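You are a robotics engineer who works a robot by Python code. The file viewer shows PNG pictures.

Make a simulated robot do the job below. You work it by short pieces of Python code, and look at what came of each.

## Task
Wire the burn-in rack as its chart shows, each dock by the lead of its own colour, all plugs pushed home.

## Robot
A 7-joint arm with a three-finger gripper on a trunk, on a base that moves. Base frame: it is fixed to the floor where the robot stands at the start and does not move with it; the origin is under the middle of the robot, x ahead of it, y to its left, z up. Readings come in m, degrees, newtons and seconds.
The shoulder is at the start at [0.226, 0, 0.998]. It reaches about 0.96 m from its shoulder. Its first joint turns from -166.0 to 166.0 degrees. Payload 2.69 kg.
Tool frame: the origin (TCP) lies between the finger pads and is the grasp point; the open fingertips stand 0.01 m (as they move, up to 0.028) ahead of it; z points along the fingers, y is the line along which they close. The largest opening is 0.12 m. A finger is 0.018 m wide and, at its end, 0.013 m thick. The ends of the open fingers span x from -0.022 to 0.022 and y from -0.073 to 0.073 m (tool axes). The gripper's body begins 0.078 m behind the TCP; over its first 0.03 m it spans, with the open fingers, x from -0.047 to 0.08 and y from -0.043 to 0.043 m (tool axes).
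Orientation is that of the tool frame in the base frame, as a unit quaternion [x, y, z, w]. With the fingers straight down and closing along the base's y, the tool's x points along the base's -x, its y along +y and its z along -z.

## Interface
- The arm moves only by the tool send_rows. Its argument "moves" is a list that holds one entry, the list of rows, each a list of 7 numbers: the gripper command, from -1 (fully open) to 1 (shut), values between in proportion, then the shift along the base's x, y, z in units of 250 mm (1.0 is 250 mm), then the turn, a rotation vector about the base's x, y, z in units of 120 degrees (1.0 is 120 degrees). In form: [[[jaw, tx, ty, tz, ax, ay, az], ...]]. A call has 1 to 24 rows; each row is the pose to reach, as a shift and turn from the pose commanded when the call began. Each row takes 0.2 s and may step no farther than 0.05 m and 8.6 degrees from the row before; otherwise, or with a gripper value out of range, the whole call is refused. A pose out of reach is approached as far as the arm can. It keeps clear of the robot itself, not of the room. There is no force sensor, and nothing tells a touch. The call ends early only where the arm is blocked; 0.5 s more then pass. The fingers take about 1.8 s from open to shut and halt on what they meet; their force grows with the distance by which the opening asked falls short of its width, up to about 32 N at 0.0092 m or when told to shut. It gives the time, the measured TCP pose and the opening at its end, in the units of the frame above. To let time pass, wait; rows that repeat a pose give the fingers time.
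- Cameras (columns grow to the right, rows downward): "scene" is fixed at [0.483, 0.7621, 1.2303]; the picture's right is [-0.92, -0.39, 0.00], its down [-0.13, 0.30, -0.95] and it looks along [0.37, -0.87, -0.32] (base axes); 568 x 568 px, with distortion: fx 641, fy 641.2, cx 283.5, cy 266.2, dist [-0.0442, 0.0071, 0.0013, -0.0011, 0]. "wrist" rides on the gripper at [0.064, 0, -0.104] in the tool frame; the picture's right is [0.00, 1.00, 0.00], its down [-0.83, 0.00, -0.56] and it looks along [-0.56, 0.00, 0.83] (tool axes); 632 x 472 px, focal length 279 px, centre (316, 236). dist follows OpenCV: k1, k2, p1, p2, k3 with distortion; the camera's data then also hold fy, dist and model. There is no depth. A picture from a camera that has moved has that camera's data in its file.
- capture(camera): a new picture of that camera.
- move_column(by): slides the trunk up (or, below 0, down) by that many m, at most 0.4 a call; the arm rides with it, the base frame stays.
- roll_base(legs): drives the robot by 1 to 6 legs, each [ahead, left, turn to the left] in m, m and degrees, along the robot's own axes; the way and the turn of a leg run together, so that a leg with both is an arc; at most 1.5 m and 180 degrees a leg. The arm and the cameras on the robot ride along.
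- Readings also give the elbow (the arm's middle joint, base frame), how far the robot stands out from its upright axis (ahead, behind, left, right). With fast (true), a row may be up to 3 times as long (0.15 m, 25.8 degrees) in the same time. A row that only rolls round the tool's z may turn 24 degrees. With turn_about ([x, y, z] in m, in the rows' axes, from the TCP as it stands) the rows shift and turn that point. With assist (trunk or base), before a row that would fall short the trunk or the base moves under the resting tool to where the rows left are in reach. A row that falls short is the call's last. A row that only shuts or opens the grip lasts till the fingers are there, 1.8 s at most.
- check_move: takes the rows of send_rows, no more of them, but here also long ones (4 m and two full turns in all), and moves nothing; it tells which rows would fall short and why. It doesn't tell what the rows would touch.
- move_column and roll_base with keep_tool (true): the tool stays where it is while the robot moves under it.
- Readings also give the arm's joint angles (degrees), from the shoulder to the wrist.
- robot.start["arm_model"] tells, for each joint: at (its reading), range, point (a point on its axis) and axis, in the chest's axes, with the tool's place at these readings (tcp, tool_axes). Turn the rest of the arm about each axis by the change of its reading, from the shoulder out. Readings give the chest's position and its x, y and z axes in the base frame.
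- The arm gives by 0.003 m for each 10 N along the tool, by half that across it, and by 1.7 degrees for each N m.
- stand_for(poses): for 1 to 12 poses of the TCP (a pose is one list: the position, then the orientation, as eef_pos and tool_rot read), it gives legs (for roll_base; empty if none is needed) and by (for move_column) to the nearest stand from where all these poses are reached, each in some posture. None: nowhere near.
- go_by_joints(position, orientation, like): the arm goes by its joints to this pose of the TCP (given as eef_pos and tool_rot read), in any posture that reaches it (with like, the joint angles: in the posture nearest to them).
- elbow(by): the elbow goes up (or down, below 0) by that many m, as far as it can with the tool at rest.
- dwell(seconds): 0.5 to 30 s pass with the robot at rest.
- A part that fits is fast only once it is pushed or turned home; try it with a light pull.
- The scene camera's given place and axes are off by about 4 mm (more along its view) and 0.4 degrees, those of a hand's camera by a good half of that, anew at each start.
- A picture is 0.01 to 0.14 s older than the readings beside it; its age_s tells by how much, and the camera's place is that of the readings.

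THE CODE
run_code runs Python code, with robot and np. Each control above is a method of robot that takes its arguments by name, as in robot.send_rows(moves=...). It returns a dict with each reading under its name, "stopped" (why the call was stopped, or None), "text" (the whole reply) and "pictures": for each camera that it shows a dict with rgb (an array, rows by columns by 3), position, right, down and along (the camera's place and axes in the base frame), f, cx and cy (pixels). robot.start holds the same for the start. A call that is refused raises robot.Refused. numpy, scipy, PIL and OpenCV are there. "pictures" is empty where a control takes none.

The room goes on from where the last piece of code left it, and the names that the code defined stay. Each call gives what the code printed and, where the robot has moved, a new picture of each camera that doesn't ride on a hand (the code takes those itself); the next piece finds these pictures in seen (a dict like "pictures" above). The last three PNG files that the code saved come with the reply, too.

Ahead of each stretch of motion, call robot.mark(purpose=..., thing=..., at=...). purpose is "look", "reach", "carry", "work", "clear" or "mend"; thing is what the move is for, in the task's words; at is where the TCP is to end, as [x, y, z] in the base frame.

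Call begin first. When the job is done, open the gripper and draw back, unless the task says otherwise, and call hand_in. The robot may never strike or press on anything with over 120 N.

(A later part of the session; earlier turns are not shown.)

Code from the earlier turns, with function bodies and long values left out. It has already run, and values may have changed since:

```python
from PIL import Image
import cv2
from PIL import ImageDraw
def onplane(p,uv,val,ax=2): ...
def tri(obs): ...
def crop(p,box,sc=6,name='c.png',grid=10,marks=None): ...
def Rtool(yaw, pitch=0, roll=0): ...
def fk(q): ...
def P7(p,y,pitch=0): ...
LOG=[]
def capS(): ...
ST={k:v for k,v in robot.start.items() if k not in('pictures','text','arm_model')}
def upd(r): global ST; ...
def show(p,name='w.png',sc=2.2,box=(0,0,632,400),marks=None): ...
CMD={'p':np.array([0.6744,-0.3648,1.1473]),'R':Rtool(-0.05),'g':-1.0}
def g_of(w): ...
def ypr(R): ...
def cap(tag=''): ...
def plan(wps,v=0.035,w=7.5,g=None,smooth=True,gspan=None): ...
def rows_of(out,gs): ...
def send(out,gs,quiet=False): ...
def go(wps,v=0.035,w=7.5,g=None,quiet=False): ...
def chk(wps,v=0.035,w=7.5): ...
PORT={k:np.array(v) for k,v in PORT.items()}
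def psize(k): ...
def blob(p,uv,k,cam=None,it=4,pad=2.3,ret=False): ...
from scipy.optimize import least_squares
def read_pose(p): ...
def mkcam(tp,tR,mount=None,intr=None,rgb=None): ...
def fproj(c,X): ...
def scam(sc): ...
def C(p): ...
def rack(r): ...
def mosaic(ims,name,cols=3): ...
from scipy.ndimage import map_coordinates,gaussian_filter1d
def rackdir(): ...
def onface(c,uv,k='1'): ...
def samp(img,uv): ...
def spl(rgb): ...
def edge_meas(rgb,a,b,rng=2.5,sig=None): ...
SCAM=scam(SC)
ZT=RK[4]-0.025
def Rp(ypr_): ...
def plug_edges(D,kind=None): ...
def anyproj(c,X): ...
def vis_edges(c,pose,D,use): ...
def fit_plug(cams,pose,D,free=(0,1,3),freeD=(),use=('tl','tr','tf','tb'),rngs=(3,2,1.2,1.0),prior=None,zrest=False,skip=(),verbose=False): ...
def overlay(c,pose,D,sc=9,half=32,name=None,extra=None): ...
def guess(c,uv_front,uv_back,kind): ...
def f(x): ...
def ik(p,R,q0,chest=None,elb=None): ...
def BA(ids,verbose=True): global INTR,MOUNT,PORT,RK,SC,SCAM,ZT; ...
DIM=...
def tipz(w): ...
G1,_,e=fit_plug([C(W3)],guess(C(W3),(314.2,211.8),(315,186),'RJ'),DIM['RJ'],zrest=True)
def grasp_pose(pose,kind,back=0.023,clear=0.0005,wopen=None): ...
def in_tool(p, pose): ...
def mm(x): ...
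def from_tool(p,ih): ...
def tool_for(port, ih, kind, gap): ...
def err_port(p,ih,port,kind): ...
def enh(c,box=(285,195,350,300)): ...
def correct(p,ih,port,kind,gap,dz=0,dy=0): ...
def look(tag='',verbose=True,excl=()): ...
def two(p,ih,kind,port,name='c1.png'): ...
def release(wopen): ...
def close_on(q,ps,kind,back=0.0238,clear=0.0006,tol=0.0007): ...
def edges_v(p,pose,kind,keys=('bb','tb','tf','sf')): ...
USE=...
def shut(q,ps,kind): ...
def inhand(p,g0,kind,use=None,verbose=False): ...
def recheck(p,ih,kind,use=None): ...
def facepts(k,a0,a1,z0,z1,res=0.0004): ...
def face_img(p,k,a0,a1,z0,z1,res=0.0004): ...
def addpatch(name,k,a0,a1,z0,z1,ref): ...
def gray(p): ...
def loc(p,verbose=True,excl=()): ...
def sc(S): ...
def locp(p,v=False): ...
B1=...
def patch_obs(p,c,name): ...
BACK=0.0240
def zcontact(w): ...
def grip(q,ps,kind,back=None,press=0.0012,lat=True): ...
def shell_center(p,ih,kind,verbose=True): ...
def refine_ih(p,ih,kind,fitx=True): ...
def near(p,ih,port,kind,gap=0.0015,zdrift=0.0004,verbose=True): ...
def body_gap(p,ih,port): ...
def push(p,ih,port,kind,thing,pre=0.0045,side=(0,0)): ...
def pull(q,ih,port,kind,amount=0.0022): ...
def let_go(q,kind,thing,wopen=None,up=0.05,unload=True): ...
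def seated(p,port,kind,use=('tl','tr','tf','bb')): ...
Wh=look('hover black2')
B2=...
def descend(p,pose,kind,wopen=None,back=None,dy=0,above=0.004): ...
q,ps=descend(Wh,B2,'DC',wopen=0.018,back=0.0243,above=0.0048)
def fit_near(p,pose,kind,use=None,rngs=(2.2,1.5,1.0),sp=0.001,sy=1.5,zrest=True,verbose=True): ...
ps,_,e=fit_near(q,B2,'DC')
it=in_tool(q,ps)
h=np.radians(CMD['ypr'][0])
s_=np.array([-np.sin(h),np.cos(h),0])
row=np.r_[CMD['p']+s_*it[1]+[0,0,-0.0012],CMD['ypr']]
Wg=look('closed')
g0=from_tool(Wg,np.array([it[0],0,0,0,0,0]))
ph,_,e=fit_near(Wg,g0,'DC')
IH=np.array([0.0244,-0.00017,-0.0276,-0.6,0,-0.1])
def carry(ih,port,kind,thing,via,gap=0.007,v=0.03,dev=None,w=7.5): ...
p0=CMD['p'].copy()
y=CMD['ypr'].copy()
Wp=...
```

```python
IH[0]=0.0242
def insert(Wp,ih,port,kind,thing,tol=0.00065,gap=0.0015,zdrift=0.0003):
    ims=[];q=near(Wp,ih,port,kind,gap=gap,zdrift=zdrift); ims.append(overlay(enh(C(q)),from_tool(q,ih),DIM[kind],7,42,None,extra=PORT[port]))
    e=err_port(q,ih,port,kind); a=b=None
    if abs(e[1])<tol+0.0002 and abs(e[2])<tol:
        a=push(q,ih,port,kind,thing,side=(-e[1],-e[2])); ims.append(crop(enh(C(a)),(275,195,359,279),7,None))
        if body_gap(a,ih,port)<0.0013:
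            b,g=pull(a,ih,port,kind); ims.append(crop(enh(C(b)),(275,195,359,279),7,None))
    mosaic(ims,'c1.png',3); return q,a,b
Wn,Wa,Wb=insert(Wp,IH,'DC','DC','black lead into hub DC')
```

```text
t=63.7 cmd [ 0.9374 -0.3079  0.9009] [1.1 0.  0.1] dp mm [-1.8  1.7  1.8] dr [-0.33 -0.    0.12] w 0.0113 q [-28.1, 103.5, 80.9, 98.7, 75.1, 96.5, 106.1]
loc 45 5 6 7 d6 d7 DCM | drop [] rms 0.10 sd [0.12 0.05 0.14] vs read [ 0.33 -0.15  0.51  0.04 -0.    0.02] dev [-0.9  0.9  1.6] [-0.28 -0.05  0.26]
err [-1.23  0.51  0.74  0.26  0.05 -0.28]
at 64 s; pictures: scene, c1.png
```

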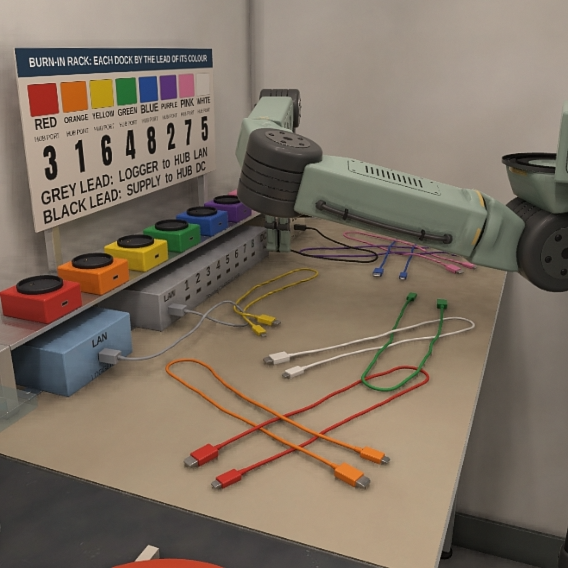

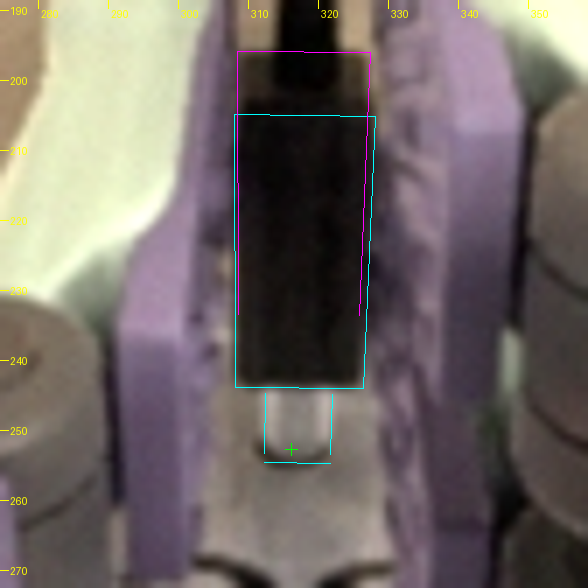

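```python
def finish(q,ih,port,kind,thing,side=None,pre=0.0045):
    e=err_port(q,ih,port,kind); ims=[];b=None
    a=push(q,ih,port,kind,thing,side=side or (-e[1],-e[2]),pre=pre); ims.append(crop(enh(C(a)),(275,195,359,279),7,None))
    if body_gap(a,ih,port)<0.0013:
        b,g=pull(a,ih,port,kind); ims.append(crop(enh(C(b)),(275,195,359,279),7,None))
    mosaic(ims,'c1.png',3); return a,b
Wa,Wb=finish(Wn,IH,'DC','DC','black lead into hub DC')
```

```text
t=65.2 cmd [ 0.9527 -0.3083  0.9001] [1.1 0.  0.1] dp mm [-5.3  0.5  2. ] dr [0.35 0.58 0.24] w 0.0113 q [-26.7, 103.4, 81.8, 95.5, 75.2, 97.3, 107.9]
loc 46 5 6 7 d6 d7 | drop [] rms 0.09 sd [0.17 0.1  0.21] vs read [-0.29  0.17 -0.19 -0.06  0.03 -0.01] dev [-5.9  0.6  2.4] [0.26 0.59 0.36]
body gap 0.77 mm slip -0.32 err [ 8.73  0.01  0.46  0.36 -0.59  0.27]
t=66.4 cmd [ 0.9446 -0.3083  0.9001] [1.1 0.  0.1] dp mm [2.3 0.5 1.5] dr [ 0.13 -0.23  0.35] w 0.0113 q [-27.3, 103.6, 81.5, 96.9, 75.9, 96.6, 107.0]
loc 47 5 6 7 d6 d7 | drop [] rms 0.12 sd [0.19 0.11 0.23] vs read [-0.55 -0.29  0.28  0.06 -0.06  0.03] dev [2.  0.9 1.4] [ 0.16 -0.39  0.55]
after pull: body gap 0.48 mm err [9.02 0.33 0.04 0.55 0.39 0.15]
at 66 s; pictures: scene, c1.png
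```

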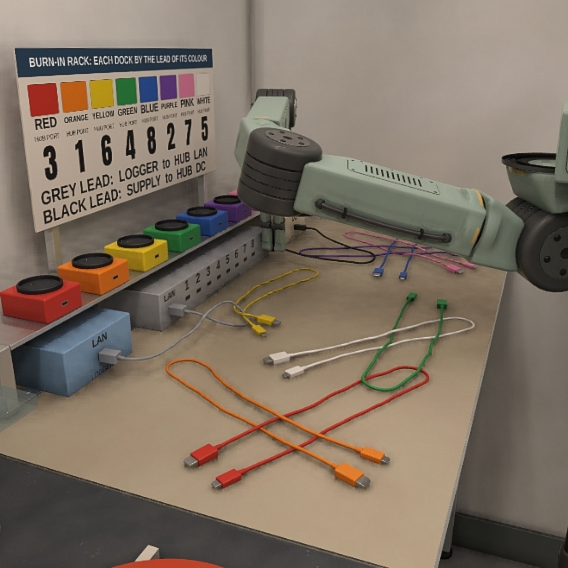

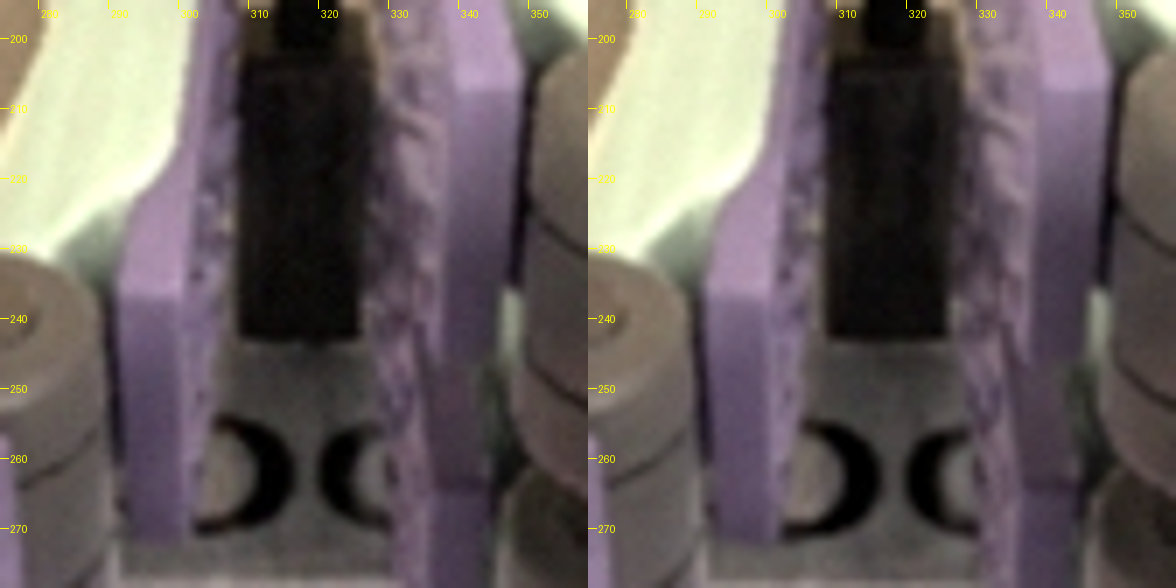

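```python
Wr=let_go(Wb,'DC','black lead');q_=seated(Wr,'DC','DC')
S=capS();SS=sc(S)
YA=guess(SS,(274,318.5),(259.5,315.5),'A');print(YA)
YA[3]=172
gp,gy,wo=grasp_pose(YA,'A')
wps=[(np.array([0.89,-0.27,0.965]),20),(gp+[-0.003,-0.02,0.085],165),(gp+[0,0,0.06],172)]
chk(wps)
robot.mark(purpose='reach',thing='yellow lead',at=list(map(float,gp)))
go(wps,v=0.04,w=8.3,g=g_of(0.026))
Wh=look('hover yellowA');show(Wh,'w2.png')
crop(Wh,(250,120,380,250),8,'c1.png')
```

```text
loc 48 3 4 5 6 7 blue purple pink d5 d6 d7 supD supC supM DCM | drop [] rms 0.10 sd [0.04 0.03 0.04] vs read [-0.2  -0.27  0.19  0.01  0.03 -0.  ] dev [ 0.1 -0.7  1.5] [-0.12  0.02  0.01]
   [(0, 'tl', -0.04), (0, 'tl', -0.08), (0, 'tr', 0.04), (0, 'tr', 0.08), (0, 'tf', -0.45), (0, 'bb', 0.29)]
DC seated gap 0.77 side 0.11 yaw 0.9 e 0.22
len 0.0245
[  0.8298  -0.0318   0.8531 175.1256   0.       0.    ]
every row is in reach
t=73.3 cmd [ 0.8526 -0.035   0.9375] [172.   0.   0.] dp mm [-0.7  0.5  0.2] dr [-0.   -0.   -0.14] w 0.026 q [-76.1, 109.6, 72.6, 119.5, 64.5, 94.6, -39.5]
loc 49  | drop [] rms 0.00 sd [0.5 0.5 0.5] vs read [0. 0. 0. 0. 0. 0.] dev [-1.   1.1  0.5] [0.03 0.01 0.03]
at 73 s; pictures: scene, w2.png, c1.png
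```

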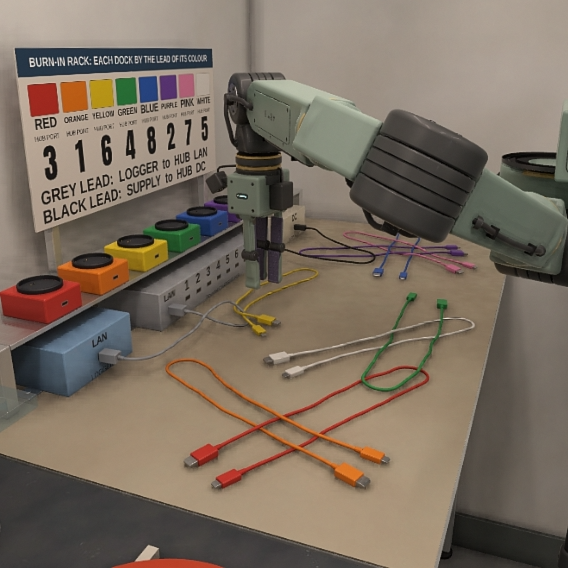

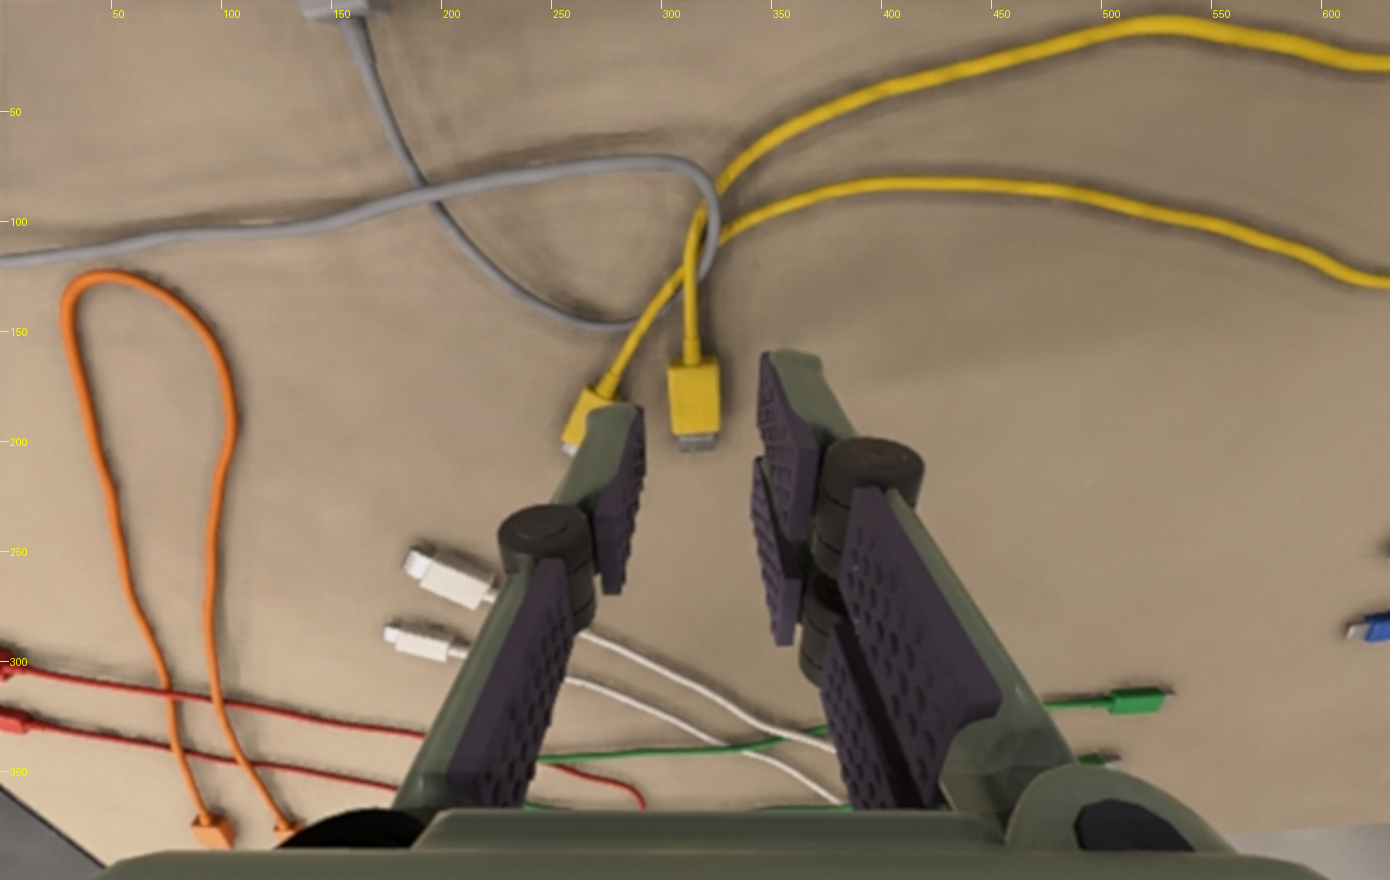

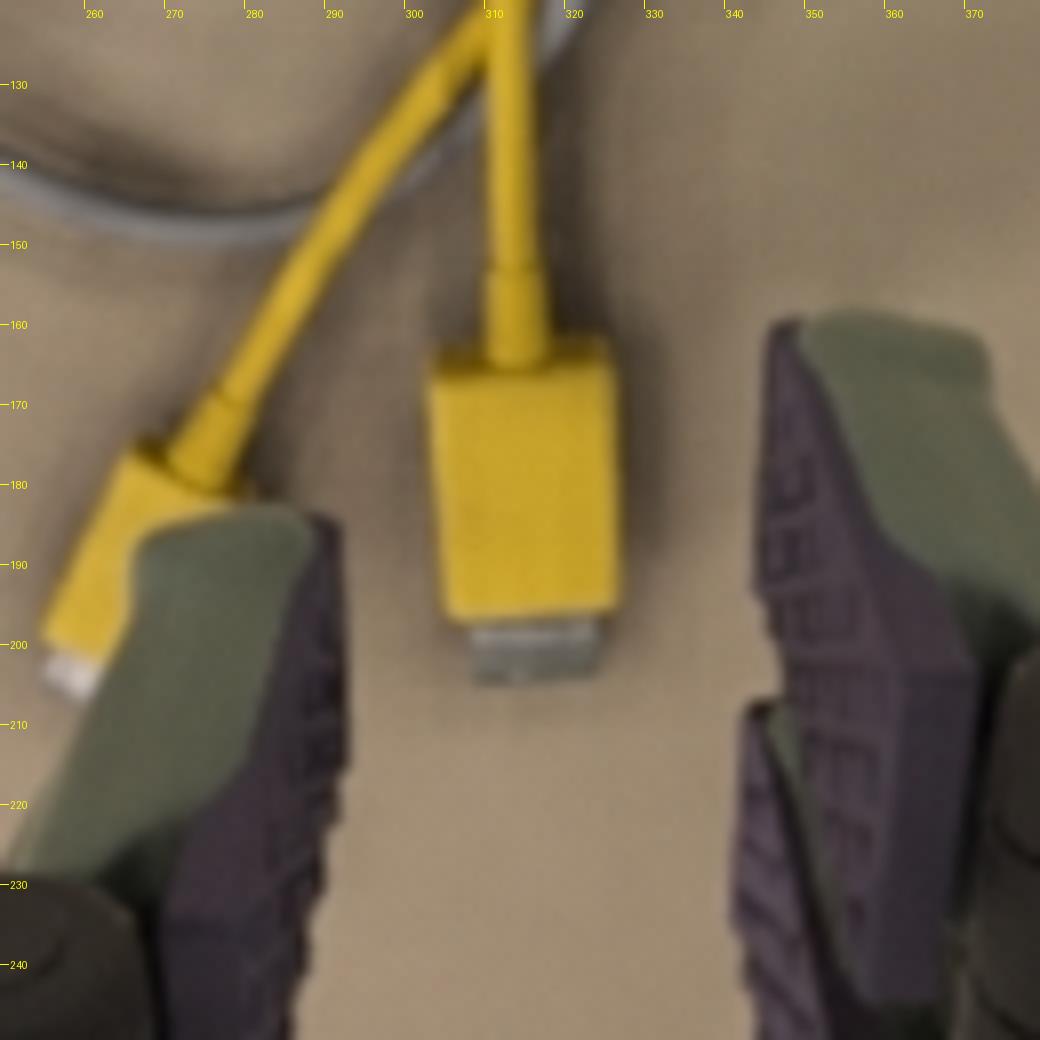

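```python
import itertools
BOX={'A':[0.024,0.016,0.008,0.0008],'C':[0.022,0.0125,0.0065,0.0008],'RJ':[0.024,0.015,0.012,0.0008],'DC':[0.025,0.011,0.011,0.0008]}
def sil_edges(c,pose,B):
    L,W,H,r=B; R=Rp(pose[3:]); o=(np.array(c['position'])-pose[:3])@R; ctr=np.array([-L/2,0,0]); hs=np.array([L/2-r,W/2-r,H/2-r]); out=[]
    for ax in range(3):
        a1,a2=[i for i in range(3) if i!=ax]
        for s1,s2 in itertools.product((-1,1),(-1,1)):
            v1=(o-ctr)[a1]*s1>hs[a1]+r; v2=(o-ctr)[a2]*s2>hs[a2]+r
            if v1!=v2: out.append((ax,a1,s1,a2,s2))
    return out,o
def sil_pt(c,pose,B,e,s):
    L,W,H,r=B; ax,a1,s1,a2,s2=e; R=Rp(pose[3:]); hs=np.array([L/2-r,W/2-r,H/2-r]); x=np.zeros(3); x[ax]=hs[ax]*s; x[a1]=hs[a1]*s1; x[a2]=hs[a2]*s2; x[0]-=L/2
    o=(np.array(c['position'])-pose[:3])@R; d=np.zeros(3); d[ax]=1; nn=np.cross(d,o-x); nn/=np.linalg.norm(nn)
    if nn[a1]*s1+nn[a2]*s2<0: nn=-nn
    return pose[:3]+R@(x+r*nn)
def ename(e): return 'xyz'[e[0]]+':'+''.join({(0,1):'F',(0,-1):'B',(1,1):'L',(1,-1):'R',(2,1):'T',(2,-1):'D'}[k] for k in((e[1],e[2]),(e[3],e[4])))
def fit_sil(cams,pose,B,free=(0,1,3),freeB=(),rest=True,rngs=(2.5,1.5,1.0),prior=None,skip=(),verbose=False,shift=None,kind=None):
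    pose=np.array(pose,float);B=np.array(B,float);free=list(free);freeB=list(freeB);scl=np.array([1e-3]*3+[1.]*3)
    nf=len(free);nb=len(freeB);SH=np.zeros((len(cams),2))
    for rng in rngs:
        ms=[]
        for ci,c in enumerate(cams):
            es,o=sil_edges(c,pose,B)
            for e in es:
                nm=ename(e)
                if nm in skip or (ci,nm) in skip: continue
                if e[0]==0: segs=[(-0.85,0),(0,0.85)]
                elif e[0]==2: segs=[(-0.7,0.7)]
                elif 'B' in nm: segs=[(-0.9,-0.5),(0.5,0.9)]
                elif nm=='y:FD': continue
                else: segs=[(-0.75,0),(0,0.75)]
                for s0,s1 in segs:
                    uv=anyproj(c,np.array([sil_pt(c,pose,B,e,s0),sil_pt(c,pose,B,e,s1)]))+SH[ci]
                    ln=np.linalg.norm(uv[1]-uv[0])
                    if ln<(2.5 if e[0]==2 else 1.2) or uv.min()<3 or uv[:,0].max()>c['rgb'].shape[1]-4: continue
                    m=edge_meas(c['rgb'],uv[0],uv[1],rng)
                    if m is not None: ms.append((ci,e,(s0+s1)/2,m[0],m[1],min(1,m[2]/15)*min(1,np.sqrt(ln/5))))
        def un(x):
            p=pose.copy();b=B.copy();p[free]+=x[:nf]*scl[free];b[freeB]+=x[nf:nf+nb]*1e-3
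            if rest: p[2]=rest_z(p,b,kind)
            return p,b
        def f(x,raw=False):
            p,b=un(x); sh=x[nf+nb:].reshape(-1,2)+SH if shift is not None else SH
            o=[np.dot(anyproj(cams[ci],sil_pt(cams[ci],p,b,e,s_))+sh[ci]-m,n)*(1 if raw else wt/0.2) for ci,e,s_,m,n,wt in ms]
            if raw: return np.array(o)
            if prior is not None: o+=list((p-prior[0])/prior[1])
            if shift is not None: o+=list((sh/np.array(shift)[:,None]).ravel())
            return np.r_[o,x*0.02]
        s=least_squares(f,np.zeros(nf+nb+(2*len(cams) if shift is not None else 0)),loss='soft_l1')
        res=f(s.x,True); sd=np.sqrt(np.diag(np.linalg.inv(s.jac.T@s.jac)))[:nf+nb]; pose,B=un(s.x)
        if shift is not None: SH=SH+s.x[nf+nb:].reshape(-1,2)
    if verbose: print('  ',' '.join('%d%s=%.2f'%(m[0],ename(m[1]),r) for m,r in zip(ms,res)),'sd',sd.round(2),'shift',SH.round(2).tolist())
    return pose,B,float(np.sqrt((res**2).mean()))
ZTT=ZT-0.0002
def rest_z(p,b,kind=None):
    R=Rp(p[3:]);L,W,H=b[:3]; pts=[(x,y*W/2,z*H/2) for x in(0,-L) for y in(-1,1) for z in(-1,1)]
    if kind: D=DIM[kind]; pts+=[(D[3]*0.9,y*D[4]/2,z*D[5]/2*0.8) for y in(-1,1) for z in(-1,1)]
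    return ZT-0.0002-(np.array(pts)@R.T)[:,2].min()
def ov(c,pose,B,kind,sc=8,half=32):
    ctr=anyproj(c,pose[:3]+Rp(pose[3:])@np.array([-0.006,0,0])); x0,y0=int(ctr[0]-half),int(ctr[1]-half)
    im=crop(c,(x0,y0,x0+2*half,y0+2*half),sc,None); d=ImageDraw.Draw(im)
    for e in sil_edges(c,pose,B)[0]:
        uv=(anyproj(c,np.array([sil_pt(c,pose,B,e,-1),sil_pt(c,pose,B,e,1)]))-[x0,y0]+.5)*sc; d.line(list(uv.ravel()),fill=(0,255,255))
    for k in('sl','sr','sf'):
        uv=(anyproj(c,pose[:3]+np.array(plug_edges(DIM[kind])[k])@Rp(pose[3:]).T)-[x0,y0]+.5)*sc; d.line(list(uv.ravel()),fill=(255,0,255))
    return im
ims=[]
tests=[('blueA','A',[C(LOG[2])],guess(C(LOG[2]),(243.5,77),(219,81),'A')),
('blueC','C',[C(LOG[2])],guess(C(LOG[2]),(234,16),(209.5,20),'C')),
('whiteA','A',[C(LOG[29])],guess(C(LOG[29]),(587,68),(586,33),'A')),
('redA','A',[SCAM],guess(SCAM,(194,456.5),(212.5,446.5),'A')),('redC','C',[SCAM],guess(SCAM,(218.5,479.5),(237,471),'C')),
('orA','A',[SCAM],guess(SCAM,(359,476.5),(339,465.5),'A')),('orC','C',[SCAM],guess(SCAM,(382,455.5),(363,449),'C')),
('grey','RJ',[C(LOG[4]),C(LOG[3])],G1),('blk','DC',[C(LOG[29]),C(LOG[30])],B1)]
for nm,kind,cams,g0 in tests:
    p,b,e=fit_sil(cams,g0,BOX[kind],freeB=(0,1,2) if cams[0] is SCAM or nm=='whiteA' else (0,1),verbose=True); print(nm,p,b*1000,round(e,2))
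    ims.append(ov(cams[0],p,b,kind,7 if cams[0] is not SCAM else 9.3,32 if cams[0] is not SCAM else 24))
mosaic(ims,'c1.png',3)
```

```text
len 0.0237
len 0.0215
len 0.0211
len 0.0233
len 0.0206
len 0.0241
len 0.0205
   0x:RT=-0.04 0x:RT=0.04 0x:LD=0.04 0x:LD=-0.04 0y:BT=0.00 0y:BT=-0.00 sd [ 3.33 35.19  0.82 35.35  0.17] shift [[0.0, 0.0]]
blueA [ 0.7447 -0.294   0.853  95.3654  0.      0.    ] [26.5887 15.7871  8.      0.8   ] 0.03
   0x:RD=0.04 0x:RD=-0.04 0x:LT=-0.03 0x:LT=0.03 0y:BT=-0.00 0y:BT=0.00 sd [ 3.57 20.03  2.4  20.35  0.26] shift [[0.0, 0.0]]
blueC [ 0.7009 -0.3141  0.8522 99.304   0.      0.    ] [ 4.803  12.1436  6.5     0.8   ] 0.03
   0x:RD=-0.00 0x:RD=0.09 0x:LT=-0.05 0x:LT=0.14 0y:BD=0.46 0y:BD=-0.09 0y:FT=0.17 0z:BL=-0.95 0z:FR=-0.14 sd [0.17 0.32 0.64 0.28 0.4  0.58] shift [[0.0, 0.0]]
whiteA [ 0.7854  0.0813  0.8532 48.7425  0.      0.    ] [26.4165 15.3542  8.4778  0.8   ] 0.36
   0x:RT=-0.02 0x:RT=0.02 0x:LD=0.02 0x:LD=-0.02 0y:BT=-0.00 0y:BT=0.00 0z:BL=0.00 0z:FR=0.00 sd [0.34 0.58 1.61 0.4  0.57 0.48] shift [[0.0, 0.0]]
redA [ 0.7664  0.3094  0.8534 67.8542  0.      0.    ] [24.11   14.544   8.9341  0.8   ] 0.02
   0x:RT=-0.05 0x:RT=0.05 0x:LD=0.03 0x:LD=-0.03 0y:BT=0.06 0y:BT=-0.06 0z:BL=-0.00 0z:FR=-0.00 sd [0.33 0.6  1.79 0.4  0.66 0.57] shift [[0.0, 0.0]]
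redC [ 0.7285  0.3299  0.8523 60.8527  0.      0.    ] [21.2053 11.7638  6.6818  0.8   ] 0.04
   0x:RD=-0.01 0x:RD=0.01 0x:LT=0.11 0x:LT=-0.11 0y:BT=-0.19 0y:BT=0.20 0z:BR=0.00 0z:FL=0.00 sd [0.4  0.57 1.63 0.42 0.62 0.53] shift [[0.0, 0.0]]
orA [  0.6097   0.2771   0.8531 160.1745   0.       0.    ] [23.9165 15.5333  8.3627  0.8   ] 0.11
   0x:RD=0.00 0x:RD=-0.00 0x:LT=0.08 0x:LT=-0.08 0y:BT=-0.36 0y:BT=0.37 0z:BR=0.00 0z:FL=0.00 sd [0.48 0.84 2.2  0.54 1.21 0.9 ] shift [[0.0, 0.0]]
orC [  0.5978   0.2364   0.8527 168.5402   0.       0.    ] [21.4577 10.9345  7.5027  0.8   ] 0.19
   0x:RT=-0.19 0x:RT=0.07 0x:LT=0.17 0x:LT=0.06 0y:BD=-0.04 0y:BD=0.21 0y:FT=0.10 0y:FT=0.19 0z:BR=0.15 0z:BL=0.05 1x:RT=-0.14 1x:RT=0.03 1x:LT=-0.52 1x:LT=-0.48 1y:BD=-0.37 1y:BD=-0.45 1y:FT=-0.13 1y:FT=-0.17 1z:BR=0.19 sd [0.12 0.11 0.4  0.15 0.1 ] shift [[0.0, 0.0], [0.0, 0.0]]
grey [ 0.9297 -0.191   0.855  -5.2128  0.      0.    ] [23.7086 15.3351 12.      0.8   ] 0.24
   0x:RD=0.42 0x:RD=0.46 0x:LT=0.03 0x:LT=0.04 0y:BD=0.23 0y:BD=-0.01 0y:FT=-0.38 0y:FT=-0.28 0z:BL=-0.02 0z:FR=-0.10 1x:RT=-0.20 1x:RT=-0.13 1x:LT=-0.36 1x:LT=-0.00 1y:BD=-0.20 1y:BD=-0.02 1y:FT=0.08 1y:FT=0.27 1z:BR=-0.03 1z:BL=0.00 sd [0.13 0.1  0.34 0.17 0.1 ] shift [[0.0, 0.0], [0.0, 0.0]]
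blk [ 0.9072 -0.0733  0.8545 -1.6563  0.      0.    ] [24.5089  9.9543 11.      0.8   ] 0.22
at 73 s; pictures: c1.png
```

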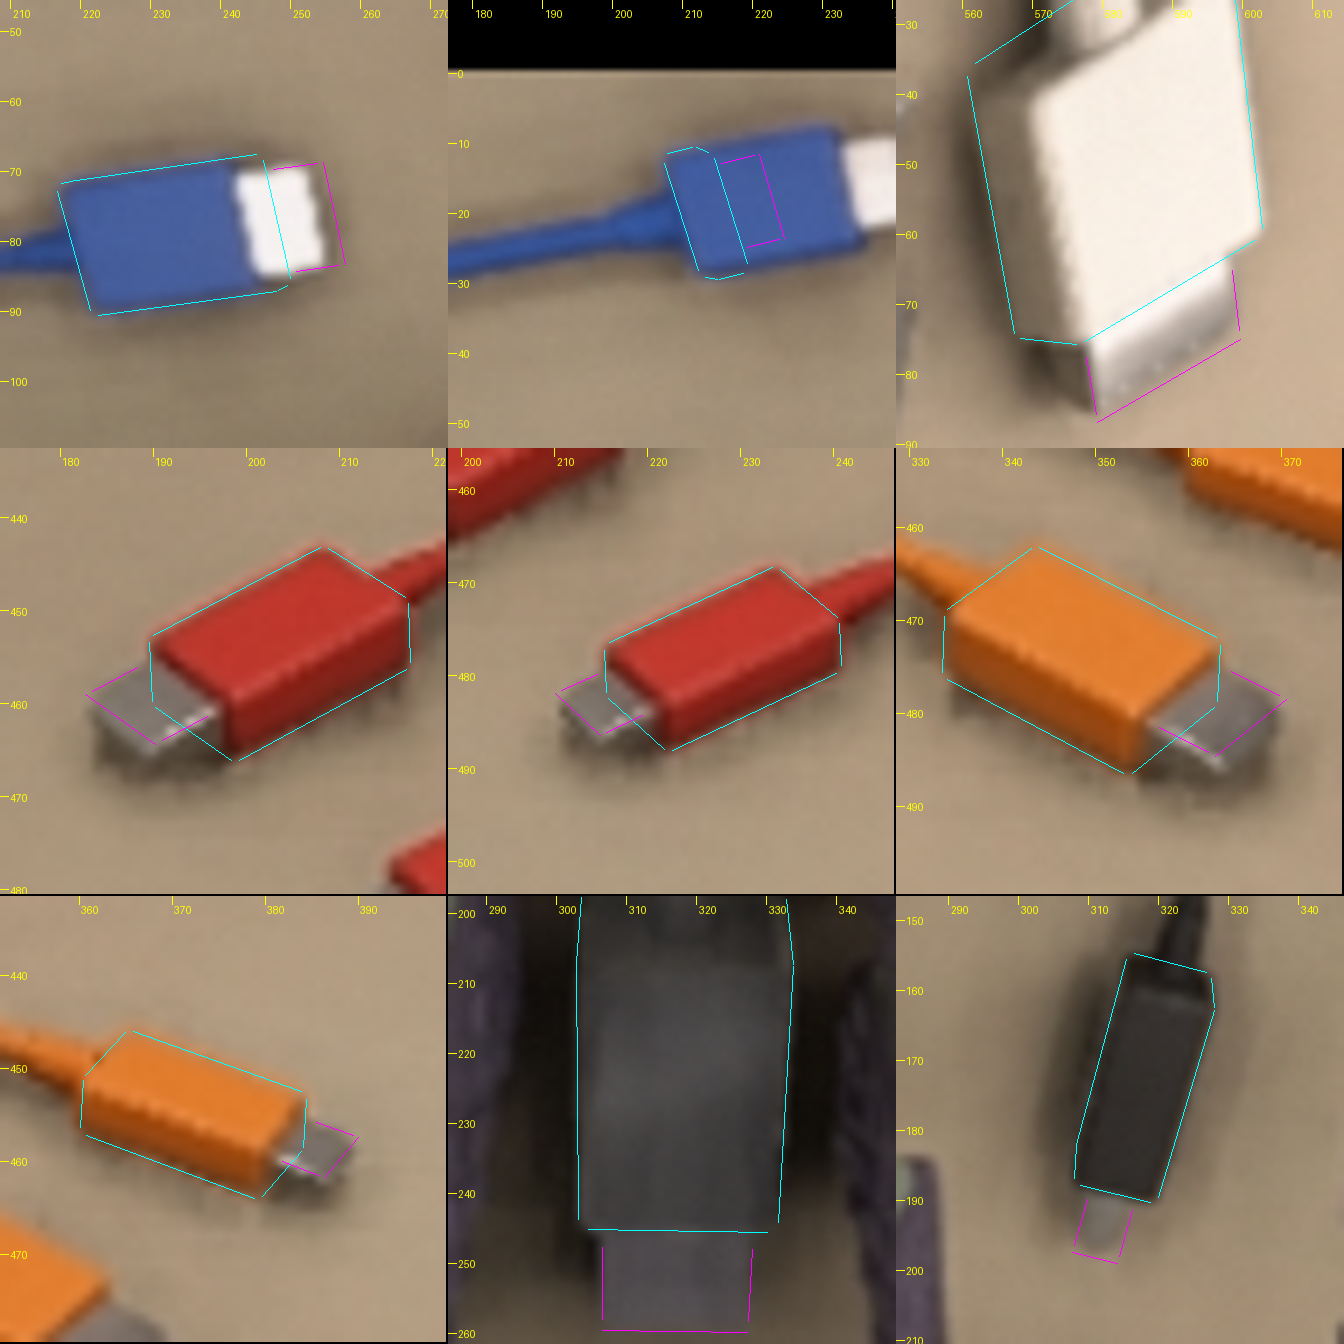

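```python
BOX={'A':[0.0238,0.0157,0.008,0.0008],'C':[0.0213,0.0122,0.0065,0.0008],'RJ':[0.0237,0.0152,0.012,0.0008],'DC':[0.0246,0.0105,0.011,0.0008]}
DIM['A']=[0.0232,0.0155,0.0076,0.0095,0.012,0.0045];DIM['C']=[0.0207,0.0121,0.0061,0.007,0.0083,0.0026]
S=capS();SS=sc(S)
g0=guess(C(Wh),(316,196.5),(314.5,166),'A')
p1,_,e=fit_sil([C(Wh)],g0,BOX['A'],free=(0,1,3,4),kind='A',verbose=True);print(p1,e)
p2,_,e=fit_sil([C(Wh),SS],p1,BOX['A'],free=(0,1,3,4,5),kind='A',shift=(0.3,0.5),verbose=True,rngs=(1.5,1.2,1));print(p2,e)
p3,_,e=fit_sil([SS],p2,BOX['A'],free=(0,1,4),kind='A',verbose=True,rngs=(1.5,1.2,1));print(p3,e)
mosaic([ov(C(Wh),p2,BOX['A'],'A',9,32),ov(SS,p2,BOX['A'],'A',18,16),crop(SS,(235,295,290,345),11.5,None)],'c1.png',3)
```

```text
len 0.023
   0x:RT=-0.11 0x:RT=-0.10 0x:LT=0.19 0x:LT=-0.06 0y:BD=-0.36 0y:BD=0.45 0y:FT=-0.08 0y:FT=0.08 0z:BR=0.97 0z:BL=-0.10 sd [0.27 0.17 0.7  3.76] shift [[0.0, 0.0]]
[  0.8286  -0.0298   0.8529 175.0259  -8.298    0.    ] 0.36689338124410054
   0x:RD=-0.00 0x:RD=0.04 0x:LT=0.04 0x:LT=-0.18 0y:BD=-0.42 0y:BD=-0.12 0y:FT=0.26 0y:FT=0.07 0z:BL=0.06 0z:FR=0.07 1x:RD=-0.06 1x:RD=0.19 1x:LT=-0.17 1x:LT=0.01 1z:BR=-0.16 1z:FL=0.51 sd [0.29 0.27 0.6  2.   1.24] shift [[0.04, -0.01], [-0.69, 0.16]]
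[  0.8287  -0.0296   0.8538 174.8559  -4.5366  -6.2802] 0.20394986520431313
   0x:RD=0.06 0x:RD=0.07 0x:LT=-0.05 0x:LT=-0.10 0z:BR=-0.23 0z:FL=0.23 sd [0.66 1.04 2.19] shift [[0.0, 0.0]]
[  0.8299  -0.0296   0.8538 174.8559  -2.2888  -6.2802] 0.1452901527430158
at 73 s; pictures: c1.png
```

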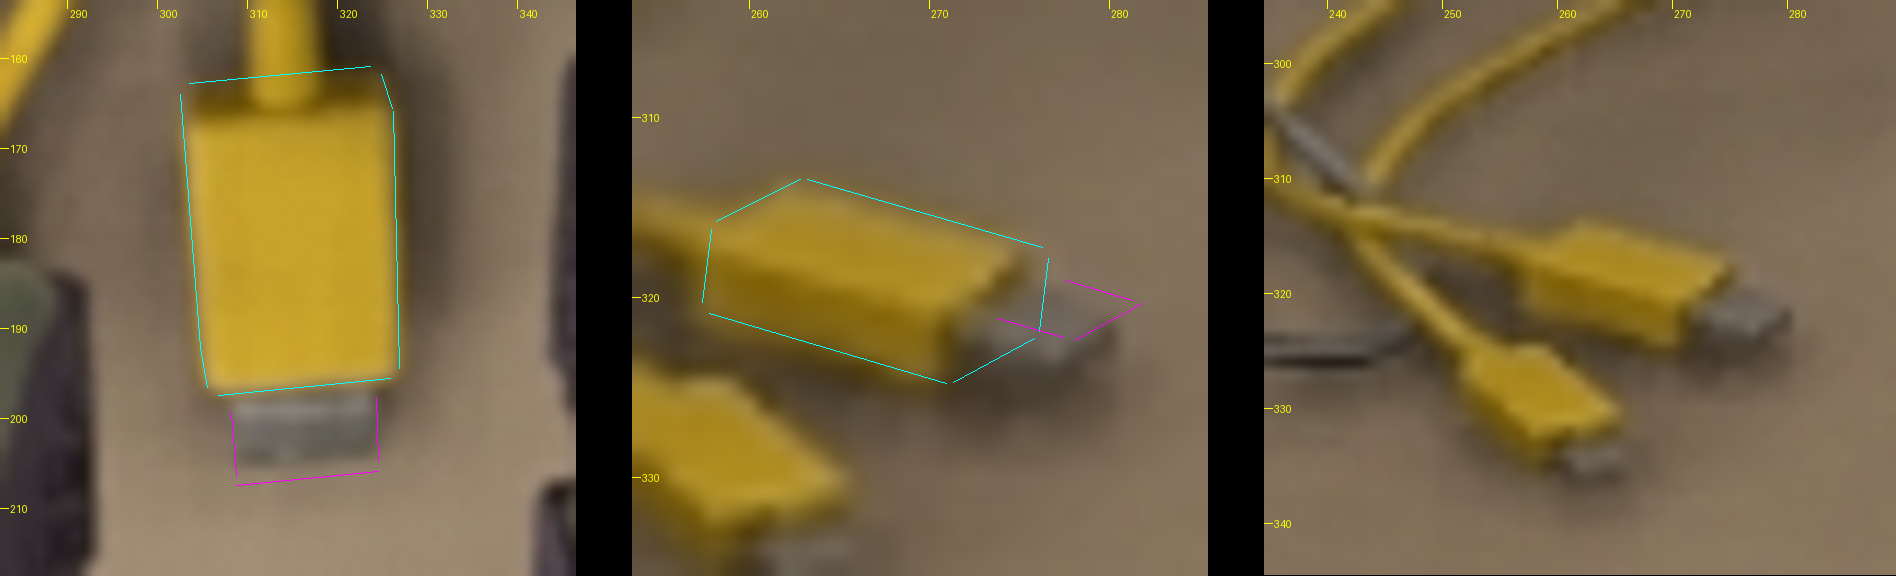

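```python
def topview(p,pose,z=None,half=0.06,res=0.00015,feet=(),name=None):
    # plug frame view: forward is up, left is left
    z=ZT+0.005 if z is None else z; c=C(p) if 'tp' in p else p; h=np.radians(pose[3]); f=np.array([np.cos(h),np.sin(h),0]); s_=np.array([-f[1],f[0],0])
    o=np.r_[pose[:2],z]-f*0.024; a=np.arange(half,-half,-res); A,B=np.meshgrid(a,a,indexing='ij')
    uv=anyproj(c,(o+A[...,None]*f+B[...,None]*s_).reshape(-1,3)).reshape(len(a),len(a),2).astype('f4')
    im=Image.fromarray(cv2.remap(c['rgb'],uv[...,0],uv[...,1],cv2.INTER_CUBIC)); d=ImageDraw.Draw(im)
    px=lambda x,y:((half-y)/res,(half-x)/res)
    for t in np.arange(-half,half+1e-6,0.01):
        d.text((px(0,t)[0],0),'%d'%round(t*1000),fill=(255,255,0)); d.text((0,px(t,0)[1]),'%d'%round(t*1000),fill=(255,255,0))
    for (dx,dy,w_),col in zip(feet,[(0,255,255),(255,0,255),(0,255,0)]):
        for x0,x1,y0,y1 in [(-.009,.009,-w_/2,-w_/2-.013),(.004,.022,w_/2,w_/2+.013),(-.022,-.004,w_/2,w_/2+.013)]:
            d.polygon([px(x0+dx,y0+dy),px(x1+dx,y0+dy),px(x1+dx,y1+dy),px(x0+dx,y1+dy)],outline=col)
    if name: im.save(name)
    return im
YA=p2.copy();YA[5]=0
topview(Wh,YA,z=ZT+0.007,feet=[(0,0.001,0.021),(0.018,0.001,0.021)],name='c1.png')
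```

```text
at 73 s; pictures: c1.png
```

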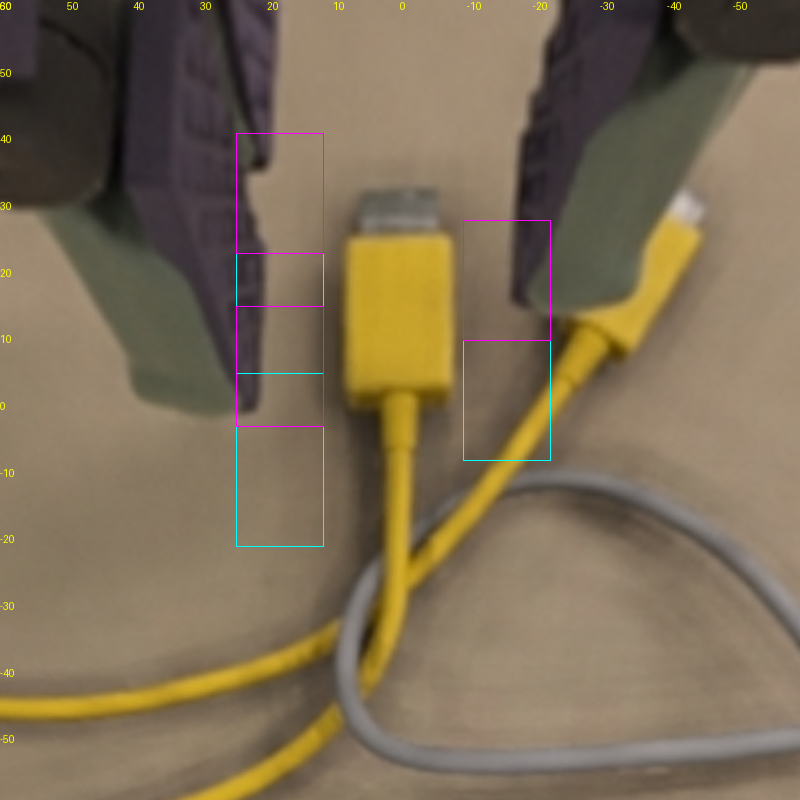

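```python
def hv(yaw): h=np.radians(yaw); return np.array([np.cos(h),np.sin(h),0]),np.array([-np.sin(h),np.cos(h),0])
f_,s_=hv(YA[3]); wo=0.021
gp=np.r_[YA[:2],zcontact(wo)+0.003]-f_*0.0245+s_*0.0008; t=gp-Wh['dev']; gy=YA[3]
go([(t+f_*0.014+[0,0,0.025],gy),(t+f_*0.014+[0,0,0.006],gy),(t+f_*0.014,gy),(t+f_*0.007,gy),(t,gy),(t,gy)],g=g_of(wo),v=0.03)
q=look('at yellowA')
ps,_,e=fit_sil([C(q)],YA,BOX['A'],free=(0,1,3),kind='A',verbose=True,rngs=(4,2,1.2),prior=(YA,np.array([.003,.003,1,4,1,1])));print(ps,e,mm(in_tool(q,ps)),'above contact',(q['tp'][2]-zcontact(wo))*1000)
S=capS();SS=sc(S)
mosaic([ov(enh(C(q)),ps,BOX['A'],'A',8,45),crop(SS,(230,285,295,345),11,None)],'c1.png',2);show(q)
```

```text
t=75.0 cmd [ 0.854  -0.0336  0.8803] [174.9   0.    0. ] dp mm [-1.4  1.4  1.2] dr [0.01 0.11 0.1 ] w 0.0208 q [-75.8, 106.0, 79.2, 123.0, 70.8, 90.2, -43.7]
loc 50  | drop [] rms 0.00 sd [0.5 0.5 0.5] vs read [0. 0. 0. 0. 0. 0.] dev [-1.8  1.5 -0. ] [0.07 0.09 0.18]
   0x:RT=-0.15 0x:RT=-0.35 0x:LT=0.47 0x:LT=0.13 0y:BD=0.04 0y:BD=0.18 0y:FT=-0.35 0y:FT=-0.08 0z:BR=-0.73 0z:BL=0.57 sd [0.08 0.18 0.74] shift [[0.0, 0.0]]
[  0.8288  -0.0289   0.8529 175.6408  -4.5366   0.    ] 0.3747697301113074 [ 23.5   -1.18 -27.4    0.61  -4.64   0.06] above contact 2.460781622876551
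at 75 s; pictures: scene, c1.png, w.png
```

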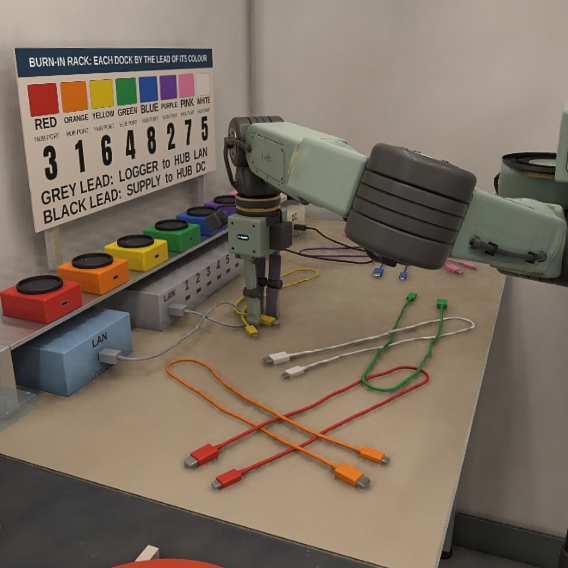

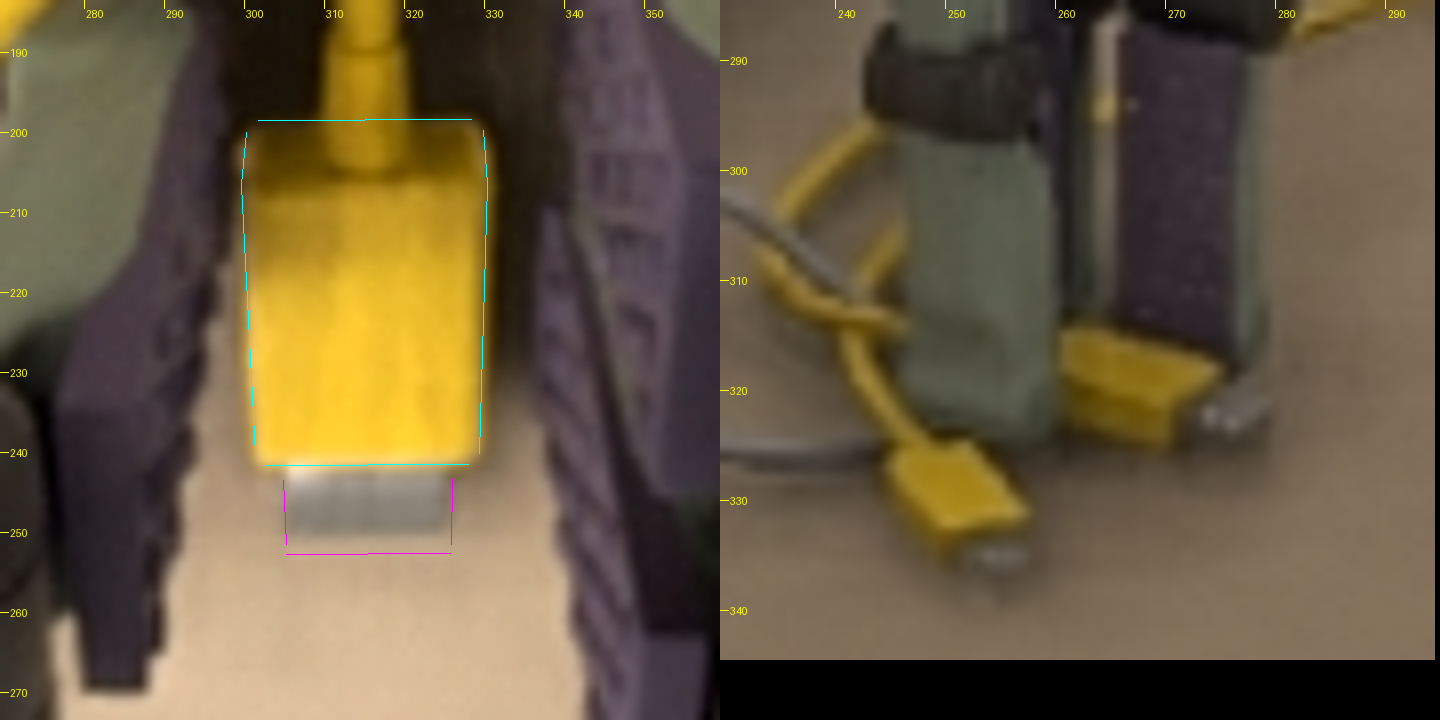

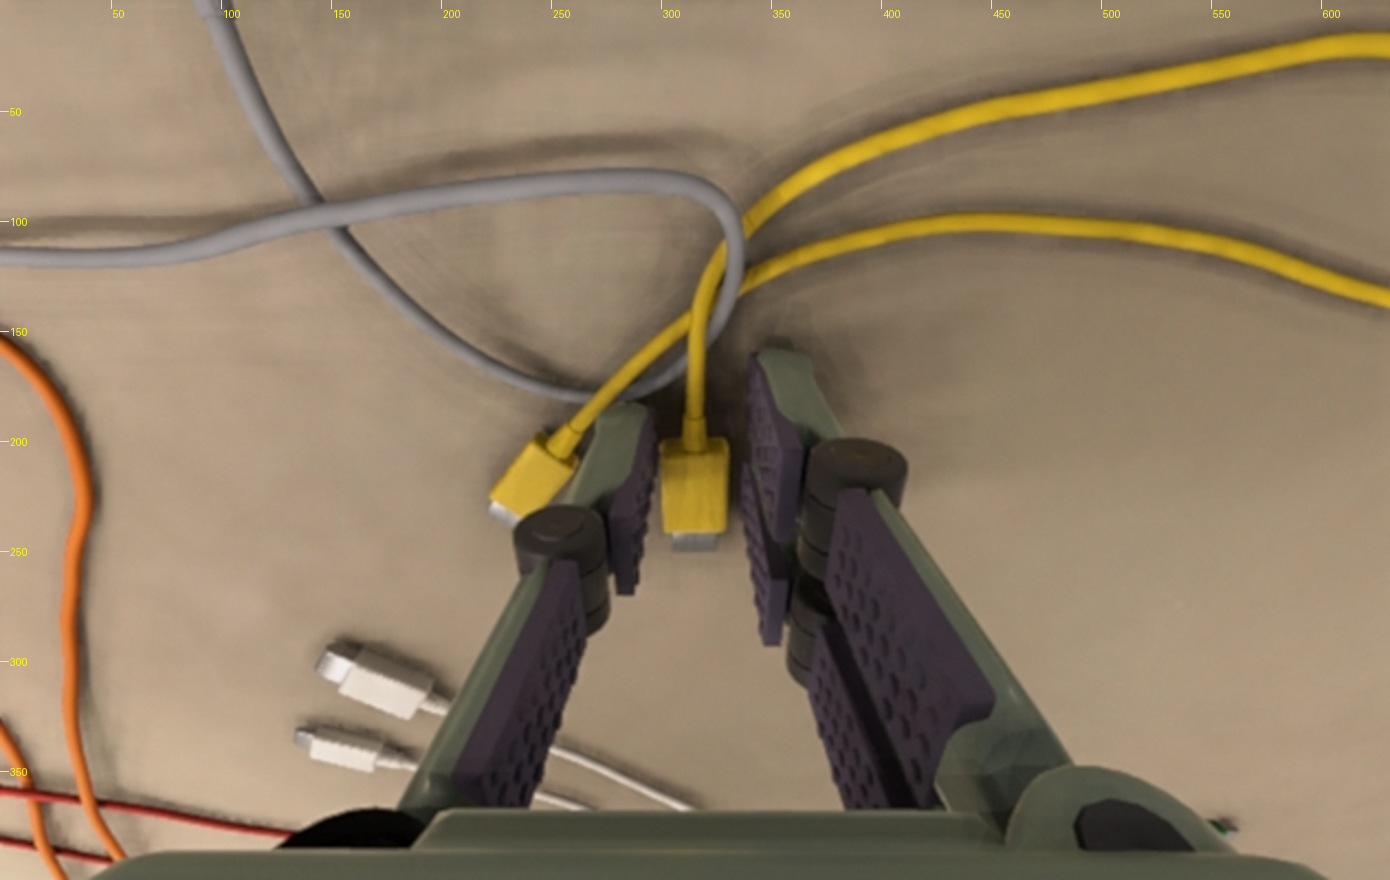

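```python
def flat_grip(q,kind,down,shift=np.zeros(3),dyaw=0):
    r0=np.r_[CMD['p']+shift,CMD['ypr']+[dyaw,0,0]]; r1=r0.copy(); r1[2]-=down; gl=g_of(BOX[kind][1]-0.0012)
    rows=[r0,r0,(r0+r1)/2,r1,r1,r1]; gs=[gl,gl,gl,gl,gl,1.0]
    if np.linalg.norm(shift)>0.0005: rows=[r0,r0]+rows; gs=[CMD['g']]*2+gs
    send(np.array(rows),np.array(gs)); return look('closed')
def vedges(p,pose,kind):
    # rows of the rear bottom, rear top, body front and shell front outlines
    return edges_v(p,pose,kind,('bb','tb','tf'))
def shell_front(p,pose,kind):
    c=C(p);R=Rp(pose[3:]);D=DIM[kind]; xs=np.arange(0.003,0.013,0.00005); ys=np.linspace(-0.3,0.3,9)*D[4]
    X=np.stack(np.broadcast_arrays(xs[None,:],ys[:,None],D[5]/2),-1)@R.T+pose[:3]; uv=fproj(c,X)
    g=np.linalg.norm(gaussian_filter1d(samp(spl(p['rgb']),uv).mean(0),4,axis=0,order=1,mode='nearest'),axis=1)*20
    m=xs>0.55*D[3]; i=np.argmax(g*m); return xs[i],uv[4,i,1],g[i]
print('before',vedges(q,ps,'A'),shell_front(q,ps,'A'))
Wg=flat_grip(q,'A',0.0025+0.0022)
print('gap by reading %.2f'%((Wg['tp'][2]-zcontact(ST['gripper_width']))*1000))
Wg['tp'][2]=zcontact(ST['gripper_width'])
g0=from_tool(Wg,np.array([0.0235,-0.0002,0,-0.6,0,0]));g0[4:]=0
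ph,_,e=fit_sil([C(Wg)],g0,BOX['A'],free=(0,1,3),kind='A',verbose=True,prior=(g0,np.array([.003,.001,1,1.5,1,1])),skip=('z:BR','z:BL'));print(e,mm(in_tool(Wg,ph)))
print('after',vedges(Wg,ph,'A'),shell_front(Wg,ph,'A'))
S=capS();SS=sc(S)
mosaic([ov(enh(C(Wg)),ph,BOX['A'],'A',8,45),crop(SS,(230,285,295,345),11,None)],'c1.png',2)
```

```text
before {'bb': array([198.47,  23.44]), 'tb': array([206.53,  26.67]), 'tf': array([241.8 ,  38.76])} (np.float64(0.007750000000000013), np.float64(250.53748788013664), np.float64(38.12053331004728))
t=77.0 cmd [ 0.854  -0.0336  0.8756] [174.9   0.    0. ] dp mm [-0.   0.1  2.2] dr [ 0.34 -0.13  0.21] w 0.0161 q [-75.7, 105.9, 79.5, 123.2, 71.3, 89.9, -44.0]
loc 51  | drop [] rms 0.00 sd [0.5 0.5 0.5] vs read [0. 0. 0. 0. 0. 0.] dev [-0.5  0.   2.9] [ 0.27 -0.09  0.28]
gap by reading 0.96
   0x:RT=0.11 0x:RT=0.16 0x:LT=-0.37 0x:LT=-0.03 0y:BD=-0.64 0y:BD=0.80 0y:FT=0.45 0y:FT=0.47 sd [0.49 0.18 0.82] shift [[0.0, 0.0]]
0.45337806795722196 [ 38.24   1.98 -24.51  -0.13   0.07   0.28]
after {'bb': array([224.55,   6.06]), 'tb': array([230.75,   1.13]), 'tf': array([264.44,   1.41])} (np.float64(0.005250000000000006), np.float64(270.3859832936819), np.float64(2.442147993671948))
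at 77 s; pictures: scene, c1.png
```

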